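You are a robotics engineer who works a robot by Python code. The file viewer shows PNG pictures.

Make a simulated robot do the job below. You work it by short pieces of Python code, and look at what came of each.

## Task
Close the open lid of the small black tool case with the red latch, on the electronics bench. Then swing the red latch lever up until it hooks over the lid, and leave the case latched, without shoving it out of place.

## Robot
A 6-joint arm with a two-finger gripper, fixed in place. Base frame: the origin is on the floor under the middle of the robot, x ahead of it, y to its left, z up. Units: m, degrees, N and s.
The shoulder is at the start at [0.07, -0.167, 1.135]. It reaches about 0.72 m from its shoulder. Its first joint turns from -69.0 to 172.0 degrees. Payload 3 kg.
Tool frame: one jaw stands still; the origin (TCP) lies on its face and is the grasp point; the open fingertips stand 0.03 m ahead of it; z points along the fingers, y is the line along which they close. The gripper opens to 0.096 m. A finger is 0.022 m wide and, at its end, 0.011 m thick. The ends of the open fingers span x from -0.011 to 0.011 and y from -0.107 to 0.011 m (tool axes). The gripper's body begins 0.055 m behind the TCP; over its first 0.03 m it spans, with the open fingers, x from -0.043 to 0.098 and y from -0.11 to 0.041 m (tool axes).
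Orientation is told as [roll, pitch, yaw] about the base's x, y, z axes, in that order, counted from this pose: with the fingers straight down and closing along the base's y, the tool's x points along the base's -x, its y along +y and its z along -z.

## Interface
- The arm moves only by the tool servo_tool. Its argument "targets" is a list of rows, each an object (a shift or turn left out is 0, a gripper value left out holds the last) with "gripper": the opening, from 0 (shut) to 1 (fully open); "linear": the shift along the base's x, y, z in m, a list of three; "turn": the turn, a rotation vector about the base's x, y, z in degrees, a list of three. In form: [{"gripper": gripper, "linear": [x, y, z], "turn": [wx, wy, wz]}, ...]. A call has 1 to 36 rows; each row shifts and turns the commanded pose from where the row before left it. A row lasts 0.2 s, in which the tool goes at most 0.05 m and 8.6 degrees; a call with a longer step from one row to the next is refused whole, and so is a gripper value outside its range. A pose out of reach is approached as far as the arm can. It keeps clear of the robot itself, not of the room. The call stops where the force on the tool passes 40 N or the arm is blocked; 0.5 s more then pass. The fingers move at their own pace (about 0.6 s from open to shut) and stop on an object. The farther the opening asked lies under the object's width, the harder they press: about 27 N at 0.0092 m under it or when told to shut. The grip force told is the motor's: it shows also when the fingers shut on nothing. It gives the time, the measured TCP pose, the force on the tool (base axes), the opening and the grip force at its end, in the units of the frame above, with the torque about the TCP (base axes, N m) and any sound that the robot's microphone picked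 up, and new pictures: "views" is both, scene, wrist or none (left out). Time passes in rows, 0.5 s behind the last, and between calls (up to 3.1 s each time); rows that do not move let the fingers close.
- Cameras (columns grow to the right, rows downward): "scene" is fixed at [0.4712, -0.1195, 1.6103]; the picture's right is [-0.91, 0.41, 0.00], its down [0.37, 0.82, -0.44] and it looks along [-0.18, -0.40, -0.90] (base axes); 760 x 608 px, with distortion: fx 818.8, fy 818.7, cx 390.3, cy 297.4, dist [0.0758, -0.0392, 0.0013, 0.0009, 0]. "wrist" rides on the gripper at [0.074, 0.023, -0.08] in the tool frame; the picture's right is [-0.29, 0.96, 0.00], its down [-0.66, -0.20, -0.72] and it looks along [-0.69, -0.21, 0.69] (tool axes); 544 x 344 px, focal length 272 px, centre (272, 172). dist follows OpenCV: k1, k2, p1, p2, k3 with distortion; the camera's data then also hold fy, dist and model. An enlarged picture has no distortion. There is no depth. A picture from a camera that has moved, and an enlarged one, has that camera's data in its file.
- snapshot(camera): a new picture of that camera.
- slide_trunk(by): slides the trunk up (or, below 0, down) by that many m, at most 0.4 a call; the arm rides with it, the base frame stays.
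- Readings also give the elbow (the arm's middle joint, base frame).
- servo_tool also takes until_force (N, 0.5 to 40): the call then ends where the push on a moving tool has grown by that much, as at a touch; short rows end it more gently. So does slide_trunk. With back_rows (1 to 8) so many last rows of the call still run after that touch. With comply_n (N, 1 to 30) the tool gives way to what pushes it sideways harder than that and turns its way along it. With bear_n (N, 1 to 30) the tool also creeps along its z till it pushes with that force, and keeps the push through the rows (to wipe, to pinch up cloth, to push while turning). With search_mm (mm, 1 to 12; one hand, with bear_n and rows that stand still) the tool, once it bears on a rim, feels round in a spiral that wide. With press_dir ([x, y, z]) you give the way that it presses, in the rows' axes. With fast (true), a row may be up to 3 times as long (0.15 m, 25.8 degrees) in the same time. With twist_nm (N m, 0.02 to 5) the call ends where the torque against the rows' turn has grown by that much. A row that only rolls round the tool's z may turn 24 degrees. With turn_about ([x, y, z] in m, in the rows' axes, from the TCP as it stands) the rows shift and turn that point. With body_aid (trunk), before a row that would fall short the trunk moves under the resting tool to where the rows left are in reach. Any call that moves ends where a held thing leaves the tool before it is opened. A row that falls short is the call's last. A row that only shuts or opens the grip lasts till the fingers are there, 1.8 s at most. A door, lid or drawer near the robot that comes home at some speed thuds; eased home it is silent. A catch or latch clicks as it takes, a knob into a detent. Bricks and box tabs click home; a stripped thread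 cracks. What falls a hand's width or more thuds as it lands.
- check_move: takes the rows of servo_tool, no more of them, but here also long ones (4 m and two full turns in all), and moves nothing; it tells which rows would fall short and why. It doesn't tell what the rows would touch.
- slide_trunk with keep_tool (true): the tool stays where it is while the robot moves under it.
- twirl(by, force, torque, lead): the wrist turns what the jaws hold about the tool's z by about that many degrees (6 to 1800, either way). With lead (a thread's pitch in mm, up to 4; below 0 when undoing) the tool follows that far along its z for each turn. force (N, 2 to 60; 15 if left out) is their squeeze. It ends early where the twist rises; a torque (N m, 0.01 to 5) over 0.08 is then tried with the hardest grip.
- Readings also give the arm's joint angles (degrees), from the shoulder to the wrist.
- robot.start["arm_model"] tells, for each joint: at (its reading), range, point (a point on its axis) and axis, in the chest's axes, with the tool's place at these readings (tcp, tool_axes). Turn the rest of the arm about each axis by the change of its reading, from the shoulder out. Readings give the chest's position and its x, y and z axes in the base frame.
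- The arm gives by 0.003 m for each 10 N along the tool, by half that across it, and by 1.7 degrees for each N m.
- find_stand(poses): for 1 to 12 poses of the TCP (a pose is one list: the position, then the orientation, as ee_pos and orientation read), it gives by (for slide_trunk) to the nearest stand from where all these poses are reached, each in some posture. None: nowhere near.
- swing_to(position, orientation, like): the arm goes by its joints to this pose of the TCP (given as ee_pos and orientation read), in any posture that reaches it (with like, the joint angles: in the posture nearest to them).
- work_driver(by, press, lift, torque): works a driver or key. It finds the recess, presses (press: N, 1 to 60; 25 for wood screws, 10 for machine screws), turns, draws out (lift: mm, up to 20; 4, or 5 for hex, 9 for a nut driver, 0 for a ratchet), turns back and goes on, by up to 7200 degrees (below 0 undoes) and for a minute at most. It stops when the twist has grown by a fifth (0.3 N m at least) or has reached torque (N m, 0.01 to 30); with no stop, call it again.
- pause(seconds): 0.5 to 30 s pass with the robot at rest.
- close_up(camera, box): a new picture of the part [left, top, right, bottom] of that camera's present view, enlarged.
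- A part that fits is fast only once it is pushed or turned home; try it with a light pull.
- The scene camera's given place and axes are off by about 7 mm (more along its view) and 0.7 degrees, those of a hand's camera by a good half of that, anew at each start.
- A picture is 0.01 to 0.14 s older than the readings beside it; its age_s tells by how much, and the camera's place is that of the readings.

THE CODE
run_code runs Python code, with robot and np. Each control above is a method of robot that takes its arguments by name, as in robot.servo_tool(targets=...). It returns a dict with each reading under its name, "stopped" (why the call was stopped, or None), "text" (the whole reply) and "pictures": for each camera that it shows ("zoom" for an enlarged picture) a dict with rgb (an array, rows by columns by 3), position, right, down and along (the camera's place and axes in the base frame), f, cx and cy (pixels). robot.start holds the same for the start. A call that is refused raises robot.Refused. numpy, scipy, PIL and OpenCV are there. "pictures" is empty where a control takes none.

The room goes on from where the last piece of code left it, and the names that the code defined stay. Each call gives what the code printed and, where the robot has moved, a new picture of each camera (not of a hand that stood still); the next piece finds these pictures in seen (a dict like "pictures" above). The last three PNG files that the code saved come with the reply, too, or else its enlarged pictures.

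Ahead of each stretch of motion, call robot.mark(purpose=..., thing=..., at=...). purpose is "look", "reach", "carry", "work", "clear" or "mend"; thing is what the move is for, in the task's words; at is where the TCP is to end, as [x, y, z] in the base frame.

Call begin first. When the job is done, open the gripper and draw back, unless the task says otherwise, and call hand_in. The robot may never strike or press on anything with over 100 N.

Request:
begin()

```text
The code runs in /workdir/runs/start0.
time_s: 0.0
ee_pos: [0.3004, -0.4214, 1.1472]
orientation: [-0.1, 0.0, -0.1]
force: [-0.3, 0.3, 0.4]
wrist_torque: [-0.01, 0.01, -0.01]
finger_gap: 0.096
grasp_force: 0.2
joint angles: [29.0, 110.7, 0.0, 107.4, 118.2, -111.8, 17.5]
elbow: [0.0474, -0.4108, 1.2299]
trunk travel left (down, up): [-0.712, 0.228]
chest position: [-0.0, -0.0031, 1.1359]
chest axes: [[1.0, 0.0, 0.0001], [0.0, 1.0, 0.0028], [-0.0001, -0.0028, 1.0]]
at 0 s; pictures: scene, wrist
```

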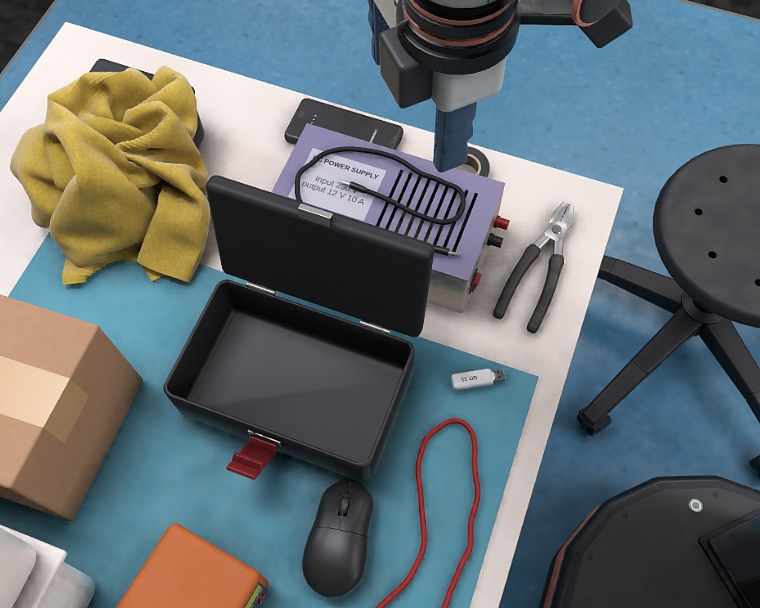

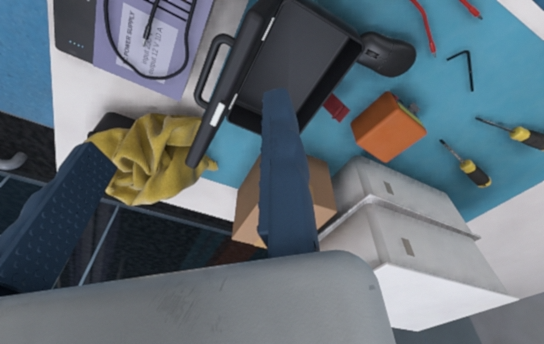

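```python
import json
from PIL import Image
st=robot.start
print({k:v for k,v in st.items() if k not in('pictures',)})
for k,p in st['pictures'].items():
    print(k,{a:b for a,b in p.items() if a!='rgb'})
z=robot.close_up(camera='scene',box=[140,150,460,500])
print(z['text'])
Z0=z['pictures']['zoom']; print({a:b for a,b in Z0.items() if a!='rgb'}, Z0['rgb'].shape)
Image.fromarray(Z0['rgb']).save('z0.png')
z=robot.close_up(camera='scene',box=[200,400,320,496])
Z1=z['pictures']['zoom']
Image.fromarray(Z1['rgb']).save('z1.png')
z=robot.close_up(camera='wrist',box=[160,0,400,180])
Z2=z['pictures']['zoom']
Image.fromarray(Z2['rgb']).save('z2.png')
```

```text
{'stopped': None, 'text': 'time_s: 0.0\nee_pos: [0.3004, -0.4214, 1.1472]\norientation: [-0.1, 0.0, -0.1]\nforce: [-0.3, 0.3, 0.4]\nwrist_torque: [-0.01, 0.01, -0.01]\nfinger_gap: 0.096\ngrasp_force: 0.2\njoint angles: [29.0, 110.7, 0.0, 107.4, 118.2, -111.8, 17.5]\nelbow: [0.0474, -0.4108, 1.2299]\ntrunk travel left (down, up): [-0.712, 0.228]\nchest position: [-0.0, -0.0031, 1.1359]\nchest axes: [[1.0, 0.0, 0.0001], [0.0, 1.0, 0.0028], [-0.0001, -0.0028, 1.0]]', 'time_s': 0.0, 'ee_pos': [0.3004, -0.4214, 1.1472], 'orientation': [-0.1, 0.0, -0.1], 'force': [-0.3, 0.3, 0.4], 'wrist_torque': [-0.01, 0.01, -0.01], 'finger_gap': 0.096, 'grasp_force': 0.2, 'joint angles': [29.0, 110.7, 0.0, 107.4, 118.2, -111.8, 17.5], 'elbow': [0.0474, -0.4108, 1.2299], 'trunk travel left (down, up)': [-0.712, 0.228], 'chest position': [-0.0, -0.0031, 1.1359], 'chest axes': [[1.0, 0.0, 0.0001], [0.0, 1.0, 0.0028], [-0.0001, -0.0028, 1.0]], 'arm_model': {'at': [29.01, 110.7, 0.0, 107.39, 118.17, -111.78, 17.47], 'range': [[-66.0, 170.0], [-23.0, 147.0], [0.0, 0.0], [2.0, 144.0], [-164.0, 164.0], [-115.0, 115.0], [-172.0, 172.0]], 'point':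 [[0.0701, -0.0995, 0.0002], [0.0701, -0.1638, 0.0004], [0.0566, -0.2374, 0.025], [0.0492, -0.4091, 0.0956], [0.126, -0.4102, 0.1387], [0.3006, -0.4146, 0.2047], [0.3006, -0.4148, 0.1497]], 'axis': [[0.0, -1.0, 0.0028], [-0.8745, -0.0014, -0.4849], [0.0, 0.0, 0.0], [-0.4537, 0.3557, 0.8171], [0.8858, 0.2806, 0.3696], [0.3004, -0.9538, 0.0042], [-0.0001, -0.0045, -1.0]], 'slides': [False, False, False, False, False, False, False], 'tcp': [0.3006, -0.4154, 0.0147], 'tool_axes': [[-1.0, -0.0002, 0.0001], [-0.0002, 1.0, -0.0045], [-0.0001, -0.0045, -1.0]]}}
scene {'position': array([ 0.4712, -0.1195,  1.6103]), 'right': array([-0.9115,  0.4113,  0.    ]), 'down': array([ 0.369 ,  0.8178, -0.4415]), 'along': array([-0.1816, -0.4025, -0.8972]), 'f': 818.8, 'cx': 390.3, 'cy': 297.4, 'fy': 818.7, 'dist': array([ 0.0758, -0.0392,  0.0013,  0.0009,  0.    ]), 'model': 'radial', 'age_s': 0.043}
wrist {'position': array([ 0.2251, -0.3995,  1.2271]), 'right': array([0.2931, 0.9561, 0.0019]), 'down': array([ 0.6614, -0.2042,  0.7217]), 'along': array([ 0.6904, -0.2103, -0.6922]), 'f': 272.2, 'cx': 272.0, 'cy': 172.0, 'age_s': 0.045}
1.74 times; it has an f, cx and cy of its own
{'position': array([ 0.4712, -0.1195,  1.6103]), 'right': array([-0.9115,  0.4113,  0.    ]), 'down': array([ 0.369 ,  0.8178, -0.4415]), 'along': array([-0.1816, -0.4025, -0.8972]), 'f': 1425.7, 'cx': 535.9, 'cy': 256.0, 'age_s': 0.043} (607, 760, 3)
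at 0 s; pictures: z0.png, z1.png, z2.png
```

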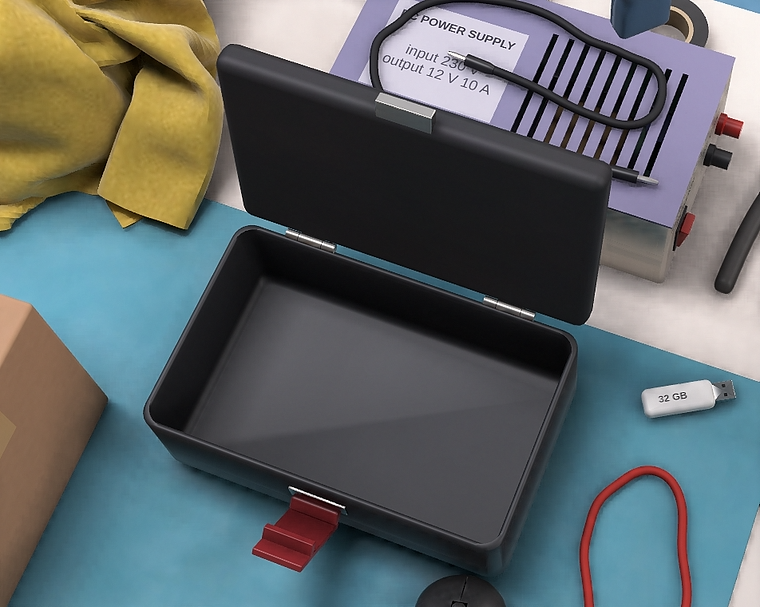

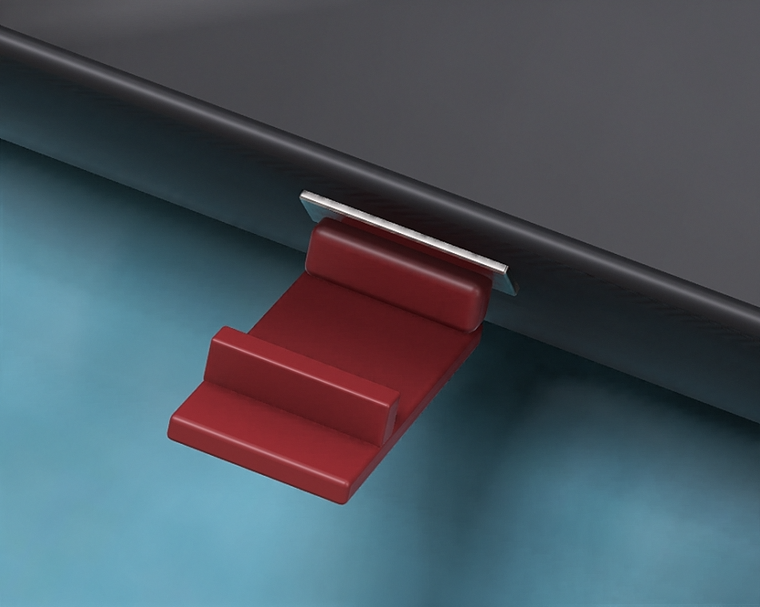

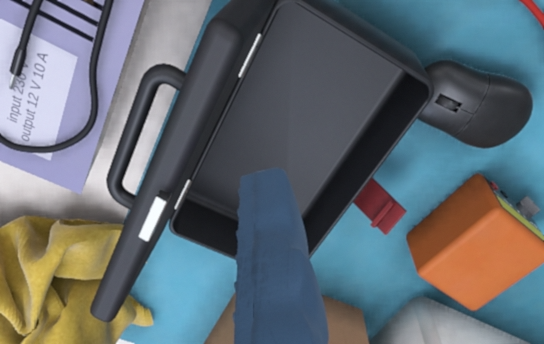

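```python
def zoom(cam,box,name):
    z=robot.close_up(camera=cam,box=box)['pictures']['zoom']
    im=Image.fromarray(z['rgb'])
    im.save(name); return z
def ray(P,u,v):
    d=np.array(P['right'])*(u-P['cx'])/P['f']+np.array(P['down'])*(v-P['cy'])/P['f']+np.array(P['along'])
    return np.array(P['position']),d/np.linalg.norm(d)
def tri(*obs):
    A=np.zeros((3,3));b=np.zeros(3);R=[]
    for P,u,v in obs:
        o,d=ray(P,u,v);M=np.eye(3)-np.outer(d,d);A+=M;b+=M@o;R.append((o,M))
    x=np.linalg.solve(A,b)
    return x,[float(np.linalg.norm(M@(x-o))) for o,M in R]
def onz(P,u,v,z):
    o,d=ray(P,u,v);return o+d*(z-o[2])/d[2]
def proj(P,x):
    d=np.array(x)-P['position'];a=d@P['along'];return np.array([P['cx']+P['f']*(d@P['right'])/a,P['cy']+P['f']*(d@P['down'])/a])
np.set_printoptions(precision=4,suppress=True)
W1=zoom('wrist',[250,0,390,130],'w1.png')
W2=zoom('wrist',[170,60,290,180],'w2.png')
W3=zoom('wrist',[180,0,300,90],'w3.png')
for W in (W1,W2,W3,Z2): print({a:b for a,b in W.items() if a!='rgb'},W['rgb'].shape)
```

```text
{'position': array([ 0.2251, -0.3995,  1.2271]), 'right': array([0.2931, 0.9561, 0.0019]), 'down': array([ 0.6614, -0.2042,  0.7217]), 'along': array([ 0.6904, -0.2103, -0.6922]), 'f': 720.3, 'cx': 145.0, 'cy': 455.1, 'age_s': 0.045} (344, 544, 3)
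{'position': array([ 0.2251, -0.3995,  1.2271]), 'right': array([0.2931, 0.9561, 0.0019]), 'down': array([ 0.6614, -0.2042,  0.7217]), 'along': array([ 0.6904, -0.2103, -0.6922]), 'f': 780.4, 'cx': 392.4, 'cy': 321.1, 'age_s': 0.045} (344, 544, 3)
{'position': array([ 0.2251, -0.3995,  1.2271]), 'right': array([0.2931, 0.9561, 0.0019]), 'down': array([ 0.6614, -0.2042,  0.7217]), 'along': array([ 0.6904, -0.2103, -0.6922]), 'f': 1040.5, 'cx': 394.3, 'cy': 657.4, 'age_s': 0.045} (344, 544, 3)
{'position': array([ 0.2251, -0.3995,  1.2271]), 'right': array([0.2931, 0.9561, 0.0019]), 'down': array([ 0.6614, -0.2042,  0.7217]), 'along': array([ 0.6904, -0.2103, -0.6922]), 'f': 520.2, 'cx': 256.7, 'cy': 328.7, 'age_s': 0.045} (344, 544, 3)
at 0 s; pictures: w1.png, w2.png, w3.png
```

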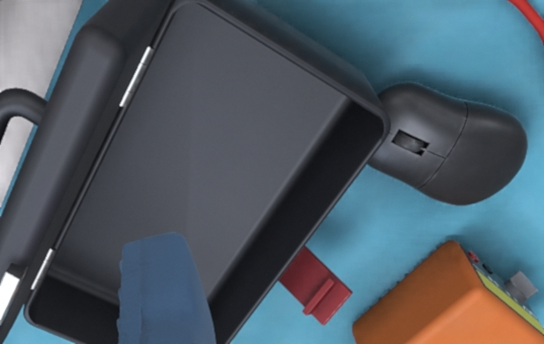

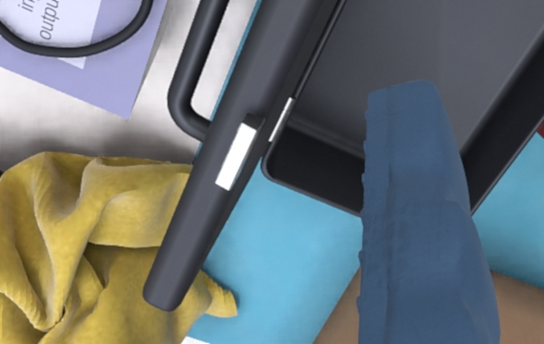

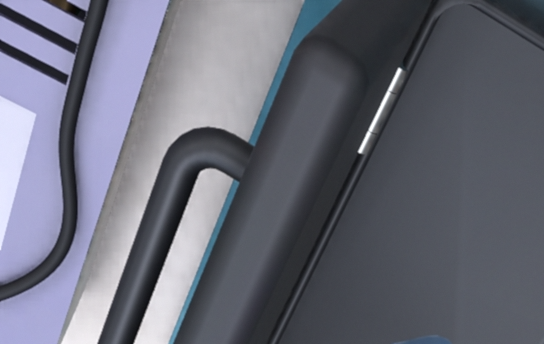

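```python
pts={
'h_near_a':((Z0,534,316),(W1,150,47)),
'h_near_b':((Z0,484,299),(W1,122,106)),
'h_far_a':((Z0,335,248),(W1,51,250)),
'h_far_b':((Z0,287,232),(W1,33,290)),
'ltip_near':((Z1,349,487),(W1,352,292)),
'ltip_far':((Z1,170,418),(W1,324,324)),
'hook_near':((Z1,394,398),(W1,331,280)),
'hook_far':((Z1,218,333),(W1,305,312)),
'keep_near':((Z0,433,121),(W2,256,129)),
'keep_far':((Z0,376,103),(W2,229,190)),
'rim_front_near':((Z0,498,548),(W1,388,125)),
'rim_back_far':((Z0,240,228),(W1,27,318)),
'wheel':((st['pictures']['scene'],344,505),(W1,410,143)),
}
T={}
for k,o in pts.items():
    x,e=tri(*o);T[k]=x;print(k,x,np.round(e,4))
Z3=zoom('scene',[190,160,330,272],'z3.png')
Z4=zoom('scene',[320,220,470,360],'z4.png')
Z5=zoom('scene',[140,360,420,600],'z5.png')
```

```text
h_near_a [ 0.3343 -0.4287  0.8454] [0.0015 0.0015]
h_near_b [ 0.3564 -0.4505  0.8456] [0.0011 0.0011]
h_far_a [ 0.4238 -0.5182  0.8427] [0.0002 0.0002]
h_far_b [ 0.4463 -0.5399  0.8428] [0.0006 0.0006]
ltip_near [ 0.5098 -0.3479  0.8362] [0.0013 0.0013]
ltip_far [ 0.5305 -0.3684  0.8356] [0.0006 0.0006]
hook_near [ 0.4992 -0.3591  0.8329] [0.0016 0.0016]
hook_far [ 0.5197 -0.3789  0.8323] [0.0006 0.0006]
keep_near [ 0.3602 -0.493   0.9814] [0.0011 0.0011]
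keep_far [ 0.3829 -0.5152  0.9805] [0.0016 0.0016]
rim_front_near [ 0.4095 -0.3168  0.8327] [0.0045 0.0045]
rim_back_far [ 0.471  -0.5572  0.834 ] [0.0023 0.0023]
wheel [ 0.4435 -0.2983  0.7945] [0.0029 0.0029]
at 0 s; pictures: z3.png, z4.png, z5.png
```

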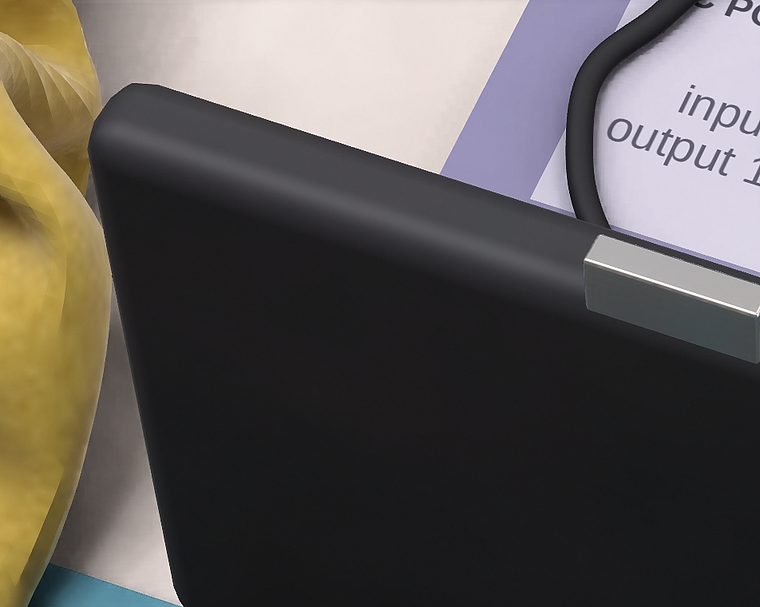

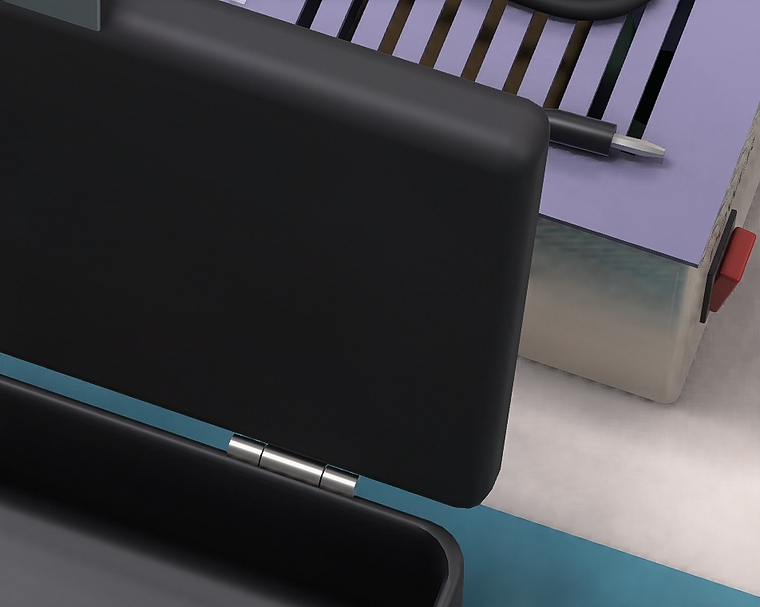

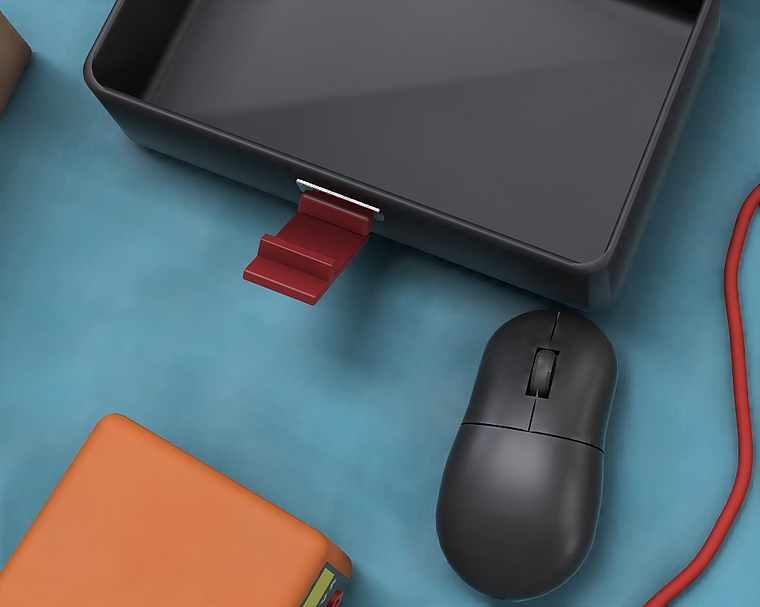

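```python
H=(T['h_near_a']+T['h_near_b']+T['h_far_a']+T['h_far_b'])/4
zh=0.844
pa=onz(Z0,534,316,zh);pb=onz(Z0,287,232,zh)
A=(pb-pa);A/=np.linalg.norm(A);N=np.array([-A[1],A[0],0]);U=np.array([0,0,1.])
print(H,A,N,(pa+pb)/2,np.degrees(np.arctan2(A[1],A[0])))
def C(x): d=np.array(x)-H;return np.array([d@A,d@N,x[2]])
def B(a,n,z): p=H+a*A+n*N;p[2]=z;return p
def ona(P,u,v,a):
    o,d=ray(P,u,v);t=(a-(o-H)@A)/(d@A);return o+t*d
for k in T:print(k,C(T[k]))
print()
for nm,(u,v) in dict(tiptop=(349,487),tipbot=(345,503),hooktf=(393,402),hooktb=(400,394),hookbf=(384,446),kn1=(480,290),kn2=(491,280),knb=(472,332),pb=(481,340)).items():
    print(nm,C(ona(Z1,u,v,-0.0145)))
for nm,(u,v) in dict(tiptop=(171,418),tipbot=(168,437),hooktf=(213,339),hooktb=(224,326),hookbf=(204,380),kn1=(314,229),kn2=(325,218),knb=(305,270)).items():
    print('far',nm,C(ona(Z1,u,v,0.0155)))
print('rim')
for (u,v) in [(146,415),(200,443),(300,478),(400,514),(490,547),(520,490),(560,390),(575,342),(245,228),(200,305),(400,278)]:
    print(C(onz(Z0,u,v,0.842)))
print('plate',C(onz(Z1,303,193,0.83)),C(onz(Z1,507,268,0.83)))
print('wrist rim')
for (u,v) in [(388,125),(330,210),(280,280),(235,335),(300,57),(200,2),(27,318)]:
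    print(C(onz(W1,u,v,0.842)))
W4=zoom('wrist',[315,85,365,130],'w4.png')
W5=zoom('wrist',[330,70,450,180],'w5.png')
Z6=zoom('scene',[80,480,300,608],'z6.png')
```

```text
[ 0.3902 -0.4843  0.8441] [ 0.7114 -0.7028  0.    ] [0.7028 0.7114 0.    ] [ 0.3899 -0.4839  0.844 ] -44.653512924954434
h_near_a [-0.0788  0.0003  0.8454]
h_near_b [-0.0478  0.0004  0.8456]
h_far_a [ 0.0477 -0.0005  0.8427]
h_far_b [ 0.079  -0.0001  0.8428]
ltip_near [-0.0108  0.1812  0.8362]
ltip_far [0.0183 0.1811 0.8356]
hook_near [-0.0105  0.1657  0.8329]
hook_far [0.018  0.1661 0.8323]
keep_near [-0.0153 -0.0273  0.9814]
keep_far [ 0.0165 -0.0271  0.9805]
rim_front_near [-0.104   0.1328  0.8327]
rim_back_far [0.1087 0.0049 0.834 ]
wheel [-0.0928  0.1698  0.7945]

tiptop [-0.0145  0.1833  0.8461]
tipbot [-0.0145  0.1853  0.8443]
hooktf [-0.0145  0.1687  0.8426]
hooktb [-0.0145  0.1668  0.8405]
hookbf [-0.0145  0.1741  0.8363]
kn1 [-0.0145  0.1435  0.8201]
kn2 [-0.0145  0.1405  0.8159]
knb [-0.0145  0.1486  0.8134]
pb [-0.0145  0.1476  0.8054]
far tiptop [0.0155 0.1825 0.8429]
far tipbot [0.0155 0.1848 0.84  ]
far hooktf [0.0155 0.1689 0.8402]
far hooktb [0.0155 0.166  0.8377]
far hookbf [0.0155 0.1741 0.8351]
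far kn1 [0.0155 0.1422 0.8137]
far kn2 [0.0155 0.1392 0.8104]
far knb [0.0155 0.1476 0.8083]
rim
[0.1058 0.1338 0.842 ]
[0.0696 0.1382 0.842 ]
[0.0082 0.1372 0.842 ]
[-0.0521  0.1367  0.842 ]
[-0.1053  0.1366  0.842 ]
[-0.1093  0.1009  0.842 ]
[-0.11    0.0375  0.842 ]
[-0.108   0.0065  0.842 ]
[0.1048 0.0056 0.842 ]
[0.1076 0.0613 0.842 ]
[0.0037 0.0039 0.842 ]
plate [0.0151 0.1411 0.83  ] [-0.0193  0.1411  0.83  ]
wrist rim
[-0.1013  0.1282  0.842 ]
[-0.0493  0.131   0.842 ]
[0.0018 0.1326 0.842 ]
[0.0499 0.1307 0.842 ]
[-0.1065  0.0678  0.842 ]
[-0.104   0.0123  0.842 ]
[0.1004 0.0045 0.842 ]
at 0 s; pictures: w4.png, w5.png, z6.png
```

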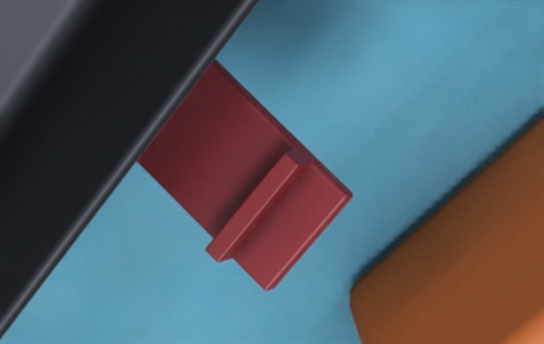

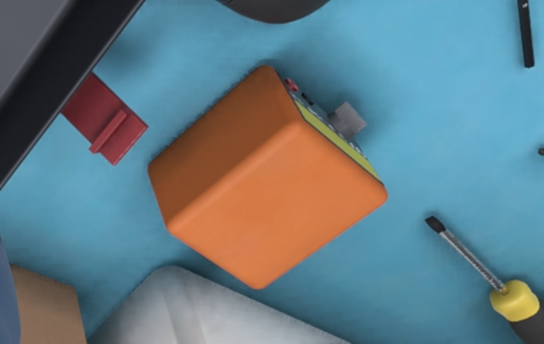

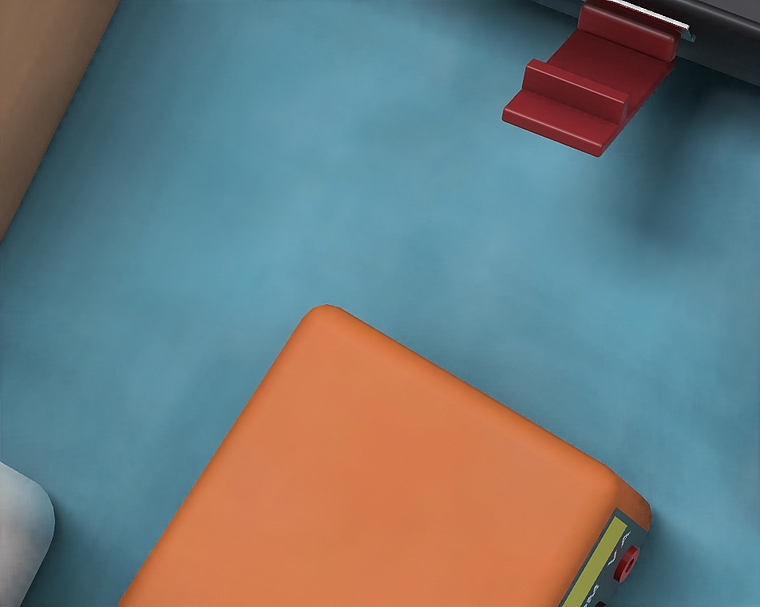

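```python
S0=st['pictures']['scene'];WW0=st['pictures']['wrist']
for nm,o in dict(or1=((Z6,325,308),(W5,168,232)),or2=((Z6,615,475),(W5,300,122)),orb=((Z6,650,520),(W5,272,66))).items():
    x,e=tri(*o);print(nm,C(x),e)
# handle corners by symmetry
for L in (0.04,0.045,0.05,0.055,0.06):
    print(L,C(ona(Z2,153,69,-L)),C(ona(Z2,112,191,L)))
print('lid corners')
for L in (0.10,0.11):
    print(L,C(ona(W3,300,38,-L)),C(ona(W3,365,70,-L)),C(ona(W2,142,300,L)),C(ona(W2,176,312,L)))
Z7=zoom('scene',[260,110,520,320],'z7.png')
W6=zoom('wrist',[70,0,250,114],'w6.png')
Z8=zoom('scene',[350,0,570,176],'z8.png')
```

```text
or1 [0.0438 0.2448 0.83  ] [0.0029942674365984385, 0.0029942674365984294]
or2 [-0.0481  0.2574  0.8289] [0.0012642238848227288, 0.0012642238848226874]
orb [-0.05    0.2604  0.7689] [0.002119985447423398, 0.0021199854474233965]
0.04 [-0.04   -0.0559  0.8874] [ 0.04   -0.0541  0.9102]
0.045 [-0.045  -0.0559  0.8998] [ 0.045  -0.054   0.9029]
0.05 [-0.05   -0.0559  0.9121] [ 0.05   -0.054   0.8956]
0.055 [-0.055  -0.0558  0.9245] [ 0.055  -0.0539  0.8883]
0.06 [-0.06   -0.0558  0.9369] [ 0.06   -0.0539  0.881 ]
lid corners
0.1 [-0.1    -0.0398  0.953 ] [-0.1    -0.0228  0.9495] [ 0.1    -0.0404  0.9711] [ 0.1    -0.0243  0.9716]
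0.11 [-0.11   -0.0418  0.9885] [-0.11   -0.0271  0.9856] [ 0.11   -0.0398  0.9619] [ 0.11   -0.0231  0.9624]
at 0 s; pictures: z7.png, w6.png, z8.png
```

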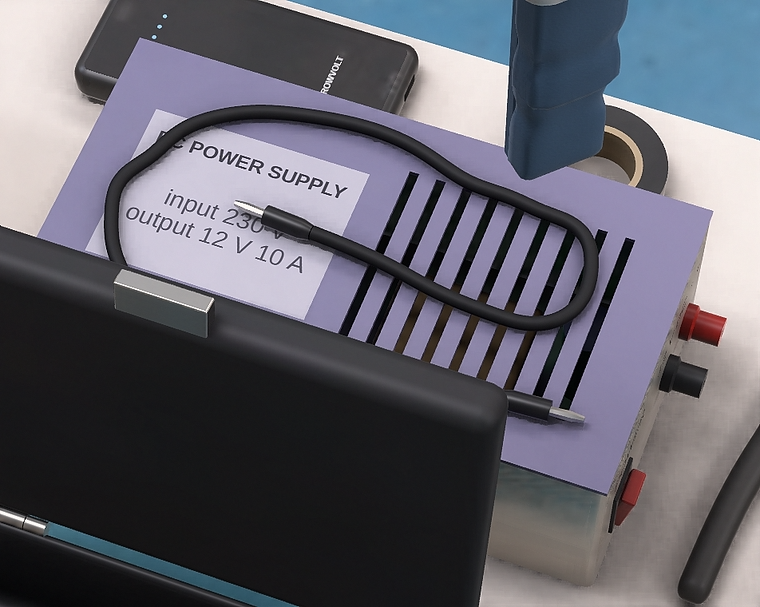

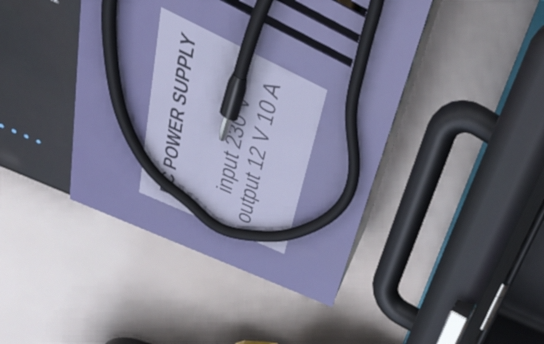

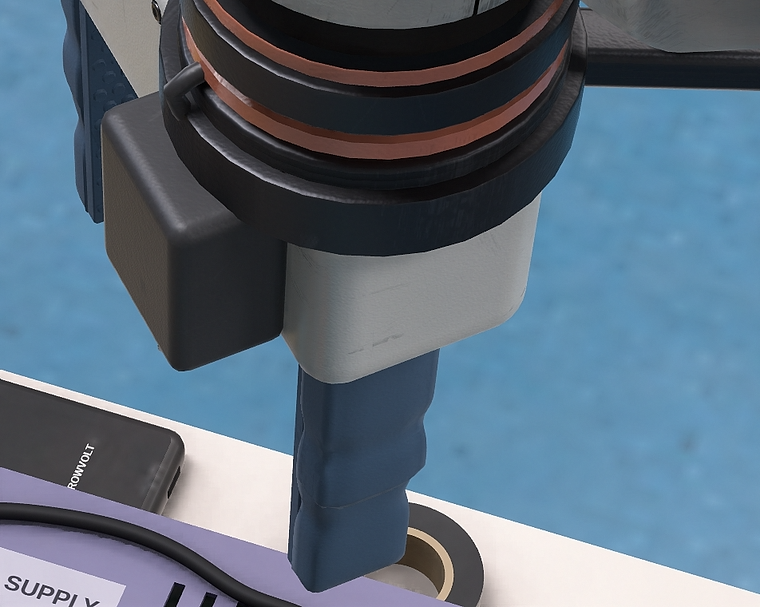

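```python
from scipy.spatial.transform import Rotation as Rot
for nm,o in dict(lab1=((Z7,370,175),(W6,162,8)),lab2=((Z7,157,109),(W6,139,192)),corner=((Z7,139,39),(W6,71,199)),plug=((Z7,236,203),(W6,222,140))).items():
    x,e=tri(*o);print(nm,C(x),e)
print(C(onz(W6,333,304,0.845)),C(onz(Z7,608,495,0.845)),C(onz(Z7,713,211,0.845)))
R0=np.diag([-1.,1,-1])
def Rof(ori): return Rot.from_euler('xyz',ori,degrees=True).as_matrix()@R0
def oriof(R): return Rot.from_matrix(R@R0.T).as_euler('xyz',degrees=True)
p=np.array(st['ee_pos']);R=Rof(st['orientation'])
for x in(-.011,.011):
    for y in (0,.011,-0.096):
        q=p+R@np.array([x,y,.03]);print(x,y,proj(Z8,q),proj(W2,q),proj(WW0,q))
def Rpsi(psi):
    s=np.radians(psi);back=np.cos(s)*N+np.sin(s)*U
    z=-back;x=-A;y=np.cross(z,x);return np.column_stack([x,y,z])
print(Rpsi(90),oriof(Rpsi(90)))
def row(p0,R0_,p1,R1,g=None):
    r={'linear':list(map(float,np.array(p1)-p0)),'turn':list(map(float,Rot.from_matrix(R1@R0_.T).as_rotvec(degrees=True)))}
    if g is not None:r['gripper']=float(g)
    return r
def chk(poses,p,R):
    rows=[]
    for p1,R1 in poses:
        rows.append(row(p,R,p1,R1));p,R=p1,R1
    return robot.check_move(targets=rows)['text']
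poses=[(B(0,-0.13,1.02),Rpsi(130))]
for th,psi in [(134,130),(110,115),(90,100),(65,82),(35,62)]:
    bar=B(0,0.08*np.cos(np.radians(th)),0.844+0.08*np.sin(np.radians(th)));Rr=Rpsi(psi)
    poses.append((bar-0.02*Rr[:,2],Rr))
poses+= [(B(0,0.2,0.93),Rpsi(70)),(B(0,0.2,0.85),Rpsi(70)),(B(0,0.16,0.88),Rpsi(70))]
print(chk(poses,p,R))
```

```text
lab1 [-0.0172 -0.1642  0.8731] [0.001979223138975295, 0.0019792231389757216]
lab2 [ 0.0723 -0.1698  0.8621] [0.0035658006359945934, 0.00356580063599456]
corner [ 0.0922 -0.1986  0.8602] [0.004350743489102038, 0.004350743489102253]
plug [ 0.0264 -0.1377  0.8681] [0.0024256400585765947, 0.0024256400585764516]
[ 0.0979 -0.076   0.845 ] [-0.1385 -0.0829  0.845 ] [-0.1384 -0.2145  0.845 ]
-0.011 0 [242.6206 602.2776] [415.0912 222.3533] [279.9146 137.5576]
-0.011 0.011 [265.1499 642.6133] [474.9788 208.0068] [300.8031 132.5536]
-0.011 -0.096 [ 59.3684 274.1903] [-35.0077 330.1775] [122.9221 175.1662]
0.011 0 [337.4626 566.6035] [377.845  119.5199] [266.9233 101.6898]
0.011 0.011 [360.5472 606.4026] [444.4507 101.4829] [290.155   95.3985]
0.011 -0.096 [149.6091 242.7333] [-114.2903  252.7921] [ 95.2687 148.1745]
[[-0.7114  0.7028 -0.    ]
 [ 0.7028  0.7114 -0.    ]
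 [-0.     -0.     -1.    ]] [ -0.      -0.     -44.6535]
would fall short: row 1, 2, 3, 4, 5, 6, 7, 8, 9 (row 1: joint 5 at its end (1 is at the shoulder); short by 0.194 m and 57.0 degrees; another posture of the arm reaches the last pose; with body_aid the robot looks for a place from which the rows are in reach)
at 0 s; pictures: scene, wrist
```

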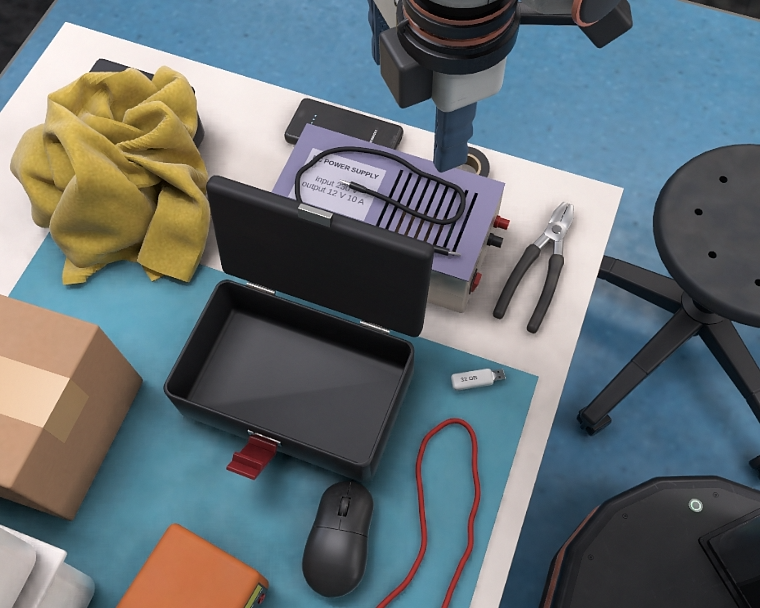

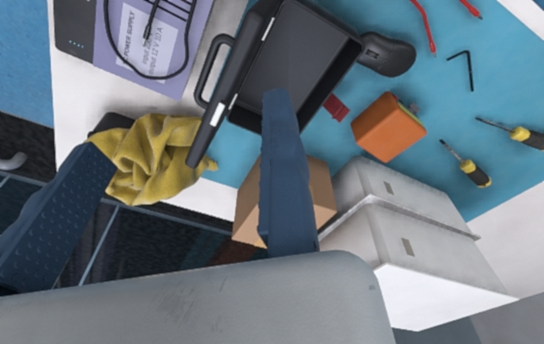

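```python
from scipy.optimize import least_squares
M=st['arm_model'];q0=np.array(M['at']);RNG=np.array(M['range'])
CP=np.array(st['chest position']);CA=np.array(st['chest axes']).T
def fk(q,dz=0,full=False):
    Rm=np.eye(3);t=np.zeros(3);P=[]
    for i in range(7):
        pt=np.array(M['point'][i]);P.append(CP+CA@(Rm@pt+t)+[0,0,dz])
        if i==2:continue
        ax=np.array(M['axis'][i]);ax/=np.linalg.norm(ax)
        Ri=Rot.from_rotvec(ax*np.radians(q[i]-q0[i])).as_matrix()
        t=Rm@(pt-Ri@pt)+t;Rm=Rm@Ri
    p=CP+CA@(Rm@np.array(M['tcp'])+t)+[0,0,dz];R=CA@Rm@np.array(M['tool_axes']).T
    return (p,R,P) if full else (p,R)
idx=[0,1,3,4,5,6]
def ik(p,R,qs,dz=0):
    def f(x):
        q=np.zeros(7);q[idx]=x;pp,RR=fk(q,dz)
        return np.r_[(pp-p)*5,Rot.from_matrix(RR@R.T).as_rotvec()]
    s=least_squares(f,np.array(qs)[idx]);q=np.zeros(7);q[idx]=s.x;return q,np.linalg.norm(s.fun)
def follow(poses,p,R,q,dz=0,n=4):
    out=[]
    for p1,R1 in poses:
        rv=Rot.from_matrix(R1@R.T).as_rotvec()
        for k in range(1,n+1):
            q,e=ik(p+(p1-p)*k/n,Rot.from_rotvec(rv*k/n).as_matrix()@R,q,dz)
        out.append((q,e));p,R=p1,R1
    return out
print(fk(q0))
np.set_printoptions(precision=4,suppress=True,linewidth=150)
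for dz in (0,0.1,0.2):
    print(dz)
    for q,e in follow(poses,p,R,q0,dz):print(np.round(q,0),round(e,3),fk(q,dz,True)[2][3])
```

```text
(array([ 0.3006, -0.4185,  1.1495]), array([[-1.    , -0.0002,  0.    ],
       [-0.0002,  1.    , -0.0017],
       [-0.    , -0.0017, -1.    ]]))
0
[ -4.  99.   0.  40. 140. -98.  -1.] 0.035 [ 0.1006 -0.4259  1.1765]
[-29. 100.   0.  53. 158. -75.  -7.] 0.043 [ 0.1158 -0.4256  1.1616]
[ -9.  96.   0.  73. 123. -75.  22.] 0.073 [ 0.1021 -0.4278  1.16  ]
[-14. 104.   0.  89. 112. -70.  41.] 0.0 [ 0.1126 -0.4211  1.1927]
[-41. 136.   0.  85. 132. -58.  44.] 0.0 [ 0.2161 -0.3478  1.2609]
[-63. 157.   0.  71. 140. -65.  49.] 0.0 [ 0.2973 -0.27    1.222 ]
[-76. 171.   0.  37. 162. -80.  42.] 0.0 [ 0.3286 -0.2067  1.1717]
[-96. 172.   0.  16. 165. -81.  40.] 0.006 [ 0.326  -0.2039  1.0827]
[-75. 167.   0.  51. 158. -67.  43.] 0.0 [ 0.3241 -0.2267  1.1758]
0.1
[-28.  97.   0.  41. 156. -84. -13.] 0.0 [ 0.109  -0.4276  1.2498]
[ -0.  72.   0.  52. 117. -76.  -1.] 0.0 [ 0.0972 -0.4168  1.1554]
[-13.  83.   0.  76. 111. -64.  22.] 0.0 [ 0.0897 -0.4275  1.1988]
[  7.  65.   0.  84.  72. -88.  39.] 0.0 [ 0.111  -0.405   1.1295]
[  29.   37.    0.   75.   27. -111.   33.] 0.0 [ 0.1945 -0.3264  1.0662]
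[  45.   19.    0.   44.  -11. -104.   28.] 0.0 [ 0.2644 -0.2509  1.0782]
[ 70.   8.   0.   9. -13. -90.  38.] 0.033 [ 0.3234 -0.2031  1.1713]
[ 61.   7.   0.   9. -13. -79.  41.] 0.122 [ 0.3114 -0.2007  1.1344]
[ 63.  11.   0.  10. -12. -84.  36.] 0.018 [ 0.3125 -0.2178  1.1446]
0.2
[ 26.  67.   0.  23.  95. -92. -16.] 0.02 [ 0.1394 -0.4088  1.256 ]
[ 24.  54.   0.  24.  91. -77. -17.] 0.081 [ 0.158  -0.3798  1.2069]
[ 61.  47.   0.  -9.  50. -70. -21.] 0.0 [ 0.239  -0.3601  1.2743]
[ 77.  40.   0. -26.  23. -55.  -7.] 0.0 [ 0.2735 -0.3339  1.3157]
[ 75.  27.   0. -26.  -1. -53.  19.] 0.0 [ 0.3028 -0.2868  1.3024]
[ 52.  16.   0.   9. -15. -75.  36.] 0.063 [ 0.2867 -0.2384  1.203 ]
[ 59.   7.   0.  10. -12. -76.  41.] 0.151 [ 0.3077 -0.2001  1.2257]
[ 51.   7.   0.  10. -12. -63.  44.] 0.294 [ 0.2903 -0.1975  1.1935]
[ 53.  10.   0.  10. -11. -69.  40.] 0.172 [ 0.2924 -0.213   1.2013]
at 0 s; pictures: none, as the robot has not moved
```

```python
def Rpb(psi,beta):
    # beta>0: wrist leans toward the robot (-A)
    return Rpsi(psi)@Rot.from_rotvec([0,-np.radians(beta),0]).as_matrix()
print(-Rpb(90,20)[:,2]@A)
PT=np.array(M['point']);AX=np.array(M['axis'])
def rv(ax,d):
    ax=ax/np.linalg.norm(ax);K=np.array([[0,-ax[2],ax[1]],[ax[2],0,-ax[0]],[-ax[1],ax[0],0]]);return np.eye(3)+np.sin(d)*K+(1-np.cos(d))*K@K
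def solve_cs(a,b,c):
    # a cos + b sin = c
    r=np.hypot(a,b)
    if abs(c)>r:return None
    base=np.arctan2(b,a);d=np.arccos(c/r);return base,d
def rotdot(ax,v,w,val):
    ax=ax/np.linalg.norm(ax);vp=v-ax*(ax@v)
    return solve_cs(vp@w,np.cross(ax,vp)@w,val-(ax@v)*(ax@w))
def angto(ax,v,w):
    ax=ax/np.linalg.norm(ax);v=v-ax*(ax@v);w=w-ax*(ax@w);return np.arctan2(np.cross(v,w)@ax,v@w)
wrap=lambda d:(d+180)%360-180
TA=np.array(M['tool_axes']).T
def aik(p,R,dz=0,sb=None,wb=-1):
    pc=CA.T@(p-CP-[0,0,dz]);Rc=CA.T@R
    w=pc-0.19*Rc[:,2]-PT[1]
    e=PT[3]-PT[1];fa=PT[5]-PT[3]
    s=rotdot(AX[3],fa,e,(w@w-e@e-fa@fa)/2)
    if s is None:return None
    d4=s[0]+s[1];R4=rv(AX[3],d4);v=e+R4@fa
    a1=AX[0]/np.linalg.norm(AX[0])
    s=rotdot(AX[1],v,a1,w@a1)
    if s is None:return None
    d2=s[0]+(sb or 1)*s[1];sing=np.degrees(s[1]);R2=rv(AX[1],d2)
    d1=angto(a1,R2@v,w);R1=rv(a1,d1)
    Rw=(R1@R2@R4).T@Rc@TA.T
    z=Rw@AX[6]
    s=rotdot(AX[5],AX[6],AX[4],z@AX[4])
    if s is None:return None
    d6=s[0]+wb*s[1];R6=rv(AX[5],d6);d5=angto(AX[4],R6@AX[6],z);R5=rv(AX[4],d5)
    d7=angto(AX[6],TA[:,0],(R5@R6).T@Rw@TA[:,0])
    return wrap(q0+np.degrees([d1,d2,0,d4,d5,d6,d7])),sing
def margin(r):
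    if r is None:return -99
    q,s=r;return min(np.min(np.minimum(q-RNG[:,0],RNG[:,1]-q)[idx]),s)
print(aik(p,R))
def barpose(th,psi,beta,rad=0.08):
    bar=B(0,rad*np.cos(np.radians(th)),0.844+rad*np.sin(np.radians(th)));Rr=Rpb(psi,beta);return bar-0.02*Rr[:,2],Rr
for dz in (-0.2,-0.1,-0.05,0,0.1,0.2):
  for sb in (1,-1):
    print('dz',dz,'sb',sb)
    for beta in (-15,0,15,30):
        L=[barpose(*k,beta) for k in [(134,140),(134,130),(110,115),(90,105),(65,90),(35,80),(35,65)]]
        L+=[(B(0,0.2,0.85),Rpb(ps,beta)) for ps in (90,75)]+[(B(0,0.16,0.88),Rpb(ps,beta)) for ps in (90,75)]
        print('  b',beta,[int(margin(aik(*x,dz,sb))) for x in L])
```

```text
-0.34202014332566866
(array([  30.1944,  108.8059,    0.    ,  107.2247,  116.7946, -113.4863,   17.8507]), np.float64(12.894126885045507))
dz -0.2 sb 1
  b -15 [-99, -99, -99, -99, -99, -99, -99, -99, -99, -99, -99]
  b 0 [-99, 4, 23, 19, 7, 0, -8, -13, -19, -8, -15]
  b 15 [-99, -99, -99, 16, 13, 2, -7, -14, -21, -8, -16]
  b 30 [-99, -99, -99, -99, 23, 7, -4, -16, -23, -8, -17]
dz -0.2 sb -1
  b -15 [-99, -99, -99, -99, -99, -99, -99, -99, -99, -99, -99]
  b 0 [-99, 2, -23, -32, -37, -36, -32, -23, -20, -29, -27]
  b 15 [-99, -99, -99, -8, -31, -34, -32, -21, -20, -26, -26]
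  b 30 [-99, -99, -99, -99, -12, -25, -28, -15, -14, -19, -20]
dz -0.1 sb 1
  b -15 [-99, -99, 1, 5, 7, 0, -6, -99, -99, -11, -99]
  b 0 [-99, -99, -99, 15, 16, 3, -5, -12, -19, -6, -13]
  b 15 [-99, -99, -99, -99, 21, 8, -3, -13, -20, -5, -14]
  b 30 [-99, -99, -99, -99, -99, 16, 0, -15, -23, -5, -16]
dz -0.1 sb -1
  b -15 [-99, -99, -22, -27, -31, -29, -25, -99, -99, -20, -99]
  b 0 [-99, -99, -99, -1, -24, -29, -30, -14, -14, -20, -22]
  b 15 [-99, -99, -99, -99, -3, -20, -27, -10, -12, -14, -19]
  b 30 [-99, -99, -99, -99, -99, -6, -20, -2, -5, -6, -12]
dz -0.05 sb 1
  b -15 [-99, -99, 0, 5, 7, 0, -6, -99, -99, -13, -99]
  b 0 [-99, -99, -99, 3, 18, 4, -5, -12, -19, -6, -13]
  b 15 [-99, -99, -99, -99, 14, 9, -3, -13, -21, -5, -14]
  b 30 [-99, -99, -99, -99, -99, 17, -1, -16, -23, -6, -16]
dz -0.05 sb -1
  b -15 [-99, -99, -12, -18, -26, -24, -21, -99, -99, -14, -99]
  b 0 [-99, -99, -99, 3, -14, -22, -25, -7, -8, -13, -17]
  b 15 [-99, -99, -99, -99, 12, -12, -21, -3, -6, -7, -13]
  b 30 [-99, -99, -99, -99, -99, 1, -13, 4, 1, 0, -5]
dz 0 sb 1
  b -15 [-99, -99, -7, 1, 4, -3, -14, -99, -99, -14, -99]
  b 0 [-99, -99, -99, -99, 19, 4, -5, -13, -19, -6, -14]
  b 15 [-99, -99, -99, -99, 12, 8, -4, -14, -21, -6, -15]
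  b 30 [-99, -99, -99, -99, -99, 14, -2, -17, -24, -7, -17]
dz 0 sb -1
  b -15 [-99, -99, -4, -10, -19, -18, -14, -99, -99, -7, -99]
  b 0 [-99, -99, -99, -99, -6, -15, -19, 0, 0, -6, -10]
  b 15 [-99, -99, -99, -99, 12, -5, -15, 4, 1, 0, -6]
  b 30 [-99, -99, -99, -99, -99, 7, -6, 13, 9, 8, 1]
dz 0.1 sb 1
  b -15 [-99, -99, -28, -11, -13, -29, -99, -99, -99, -99, -99]
  b 0 [-99, -19, 10, 19, 8, -4, -13, -30, -99, -16, -25]
  b 15 [-99, -99, -99, -99, 21, 2, -8, -17, -25, -10, -17]
  b 30 [-99, -99, -99, -99, 13, 3, -8, -20, -25, -12, -19]
dz 0.1 sb -1
  b -15 [-99, -99, 5, 2, -4, 2, -99, -99, -99, -99, -99]
  b 0 [-99, 20, 10, 19, 6, 0, -3, 21, -99, 9, 8]
  b 15 [-99, -99, -99, -99, 26, 8, 0, 22, 20, 16, 10]
  b 30 [-99, -99, -99, -99, 13, 18, 9, 31, 27, 25, 19]
dz 0.2 sb 1
  b -15 [-99, -99, -99, -99, -99, -99, -99, -99, -99, -99, -99]
  b 0 [-99, -99, -31, -18, -19, -31, -99, -99, -99, -99, -99]
  b 15 [-99, -49, -12, -4, -9, -20, -27, -99, -99, -32, -41]
  b 30 [-55, -38, -6, -2, -9, -19, -25, -41, -99, -29, -34]
dz 0.2 sb -1
  b -15 [-99, -99, -99, -99, -99, -99, -99, -99, -99, -99, -99]
  b 0 [-99, -99, 33, 33, 19, 19, -99, -99, -99, -99, -99]
  b 15 [-99, 31, 22, 26, 32, 24, 20, -99, -99, 36, 36]
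  b 30 [11, 23, 15, 21, 42, 35, 28, 39, -99, 45, 39]
at 0 s; pictures: none, as the robot has not moved
```

```python
for dz in (0.12,0.14,0.16,0.18,0.2):
    print('dz',dz)
    for beta in (5,10,15):
        g=barpose(134,124,beta)
        L=[(g[0]-d*g[1][:,2],g[1]) for d in (0.12,0.08,0.04)]
        L+=[barpose(*k,beta) for k in [(134,124),(110,110),(90,97),(65,82),(35,65)]]
        L+=[(B(0,0.13,0.96),Rpb(68,beta))]
        L+=[(B(0,0.205,0.825)-0.03*Rpb(ps,beta)[:,2],Rpb(ps,beta)) for ps in (80,70)]+[(B(0,0.16,0.85)-0.03*Rpb(ps,beta)[:,2],Rpb(ps,beta)) for ps in (80,70)]
        print('  b',beta,[int(margin(aik(*x,dz,-1))) for x in L])
W7=zoom('wrist',[240,70,340,170],'w7.png')
W8=zoom('wrist',[40,120,140,200],'w8.png')
W9=zoom('wrist',[400,0,544,200],'w9.png')
```

```text
dz 0.12
  b 5 [-99, -99, -99, 14, -99, 21, 5, 0, -5, -99, -99, 12, 15]
  b 10 [-99, -99, -99, -99, -99, 13, 10, 1, -4, 23, -99, 12, 13]
  b 15 [-99, -99, -99, -99, -99, -99, 14, 3, -2, 23, 28, 14, 14]
dz 0.14
  b 5 [-99, -99, 5, 21, 13, 25, 8, 4, -2, -99, -99, 17, -99]
  b 10 [-99, -99, -99, 14, -99, 19, 12, 5, -1, 31, -99, 17, 18]
  b 15 [-99, -99, -99, -99, -99, 11, 16, 7, 0, 28, -99, 18, 18]
dz 0.16
  b 5 [-99, -99, 15, 26, 20, 29, 11, 8, 1, -99, -99, 23, -99]
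  b 10 [-99, -99, -99, 21, 12, 24, 14, 9, 2, -99, -99, 22, 25]
  b 15 [-99, -99, -99, 15, -99, 19, 18, 11, 4, 35, -99, 23, 23]
dz 0.18
  b 5 [-99, 10, 21, 30, 25, 32, 13, 13, 5, -99, -99, 27, -99]
  b 10 [-99, -99, 14, 26, 20, 29, 17, 14, 6, -99, -99, 27, -99]
  b 15 [-99, -99, -99, 23, 14, 25, 21, 15, 8, -99, -99, 28, 30]
dz 0.2
  b 5 [-4, 17, 26, 33, 29, 33, 17, 19, 10, -99, -99, -99, -99]
  b 10 [-99, -99, 21, 31, 26, 33, 20, 19, 10, -99, -99, 35, -99]
  b 15 [-99, -99, 15, 28, 22, 30, 24, 20, 12, -99, -99, 33, -99]
at 0 s; pictures: w7.png, w8.png, w9.png
```

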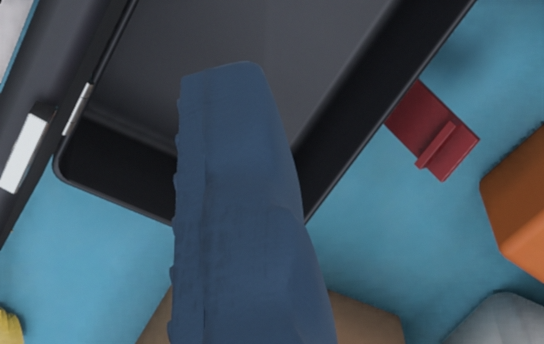

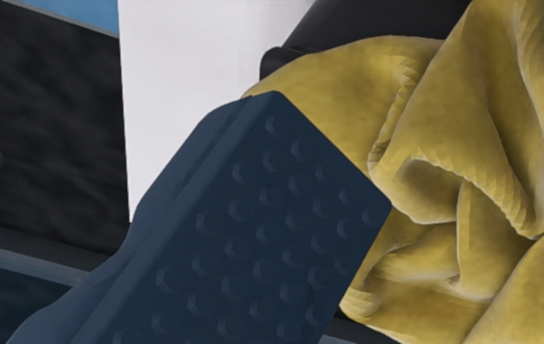

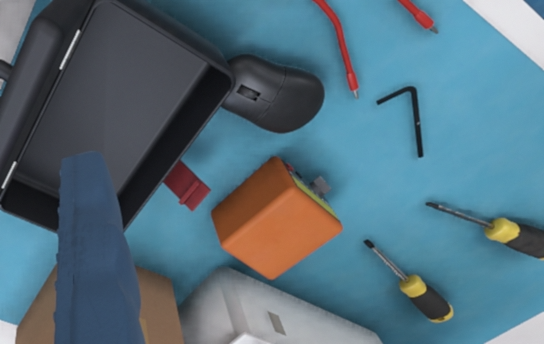

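```python
for dz in (0.16,0.17,0.18):
    print('dz',dz)
    for beta in (-5,0,3):
        g=barpose(134,124,beta)
        L=[(g[0]-d*g[1][:,2],g[1]) for d in (0.15,0.12,0.10,0.08,0.04)]
        L+=[barpose(*k,beta) for k in [(134,124),(110,110),(90,97),(65,82),(35,65)]]
        print('  b',beta,[int(margin(aik(*x,dz,-1))) for x in L])
    for beta in (15,20,25):
        L=[barpose(35,65,beta),(B(0,0.11,0.945),Rpb(68,beta)),(B(0,0.2,0.93),Rpb(72,beta))]
        L+=[(B(0,0.215,0.825)-0.03*Rpb(ps,beta)[:,2],Rpb(ps,beta)) for ps in (80,70)]+[(B(0,0.16,0.85)-0.03*Rpb(ps,beta)[:,2],Rpb(ps,beta)) for ps in (80,70)]
        print('  b',beta,[int(margin(aik(*x,dz,-1))) for x in L])
dz=0.17
g=barpose(134,124,0);pre=(g[0]-0.10*g[1][:,2],Rpb(124,-4))
qp,s=aik(*pre,dz,-1);print(qp,s,C(pre[0]))
for t in np.linspace(0,1,11):
    q=q0+(qp-q0)*t;pp,RR,P=fk(q,dz,True)
    print(round(t,1),C(pp+0.03*RR[:,2]),C(pp+RR@[0,-0.107,0.03]),P[3])
```

```text
dz 0.16
  b -5 [-99, -99, -99, -99, -99, -99, 26, 16, 5, -99]
  b 0 [8, 11, 14, 17, 24, 30, 26, 24, 7, 9]
  b 3 [-99, -99, -99, 7, 19, 27, 22, 29, 9, 9]
  b 15 [11, 6, 16, 30, -99, 23, 23]
  b 20 [14, 8, 17, 36, -99, 25, 24]
  b 25 [17, 11, 19, 35, 26, 28, 26]
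dz 0.17
  b -5 [-99, -99, -99, -99, -99, -99, 26, 17, 7, -99]
  b 0 [11, 14, 17, 20, 26, 30, 28, 24, 9, 12]
  b 3 [-99, -99, 4, 12, 22, 30, 25, 29, 11, 11]
  b 15 [13, 8, 18, -99, -99, 25, 26]
  b 20 [16, 10, 19, 35, -99, 27, 27]
  b 25 [19, 13, 21, 34, -99, 30, 29]
dz 0.18
  b -5 [-99, -99, -99, -99, -99, -99, 27, 18, 9, -99]
  b 0 [14, 17, 19, 22, 28, -99, 30, 25, 11, 16]
  b 3 [-99, -99, 10, 16, 24, 32, 27, 29, 12, 14]
  b 15 [15, 10, 21, -99, -99, 28, 30]
  b 20 [18, 12, 22, 31, -99, 29, 29]
  b 25 [21, 15, 24, 34, -99, 32, 31]
Traceback (most recent call last):
  File "code10", line 15, in <module>
    qp,s=aik(*pre,dz,-1);print(qp,s,C(pre[0]))
    ^^^^
TypeError: cannot unpack non-iterable NoneType object
at 0 s; pictures: none, as the robot has not moved
```

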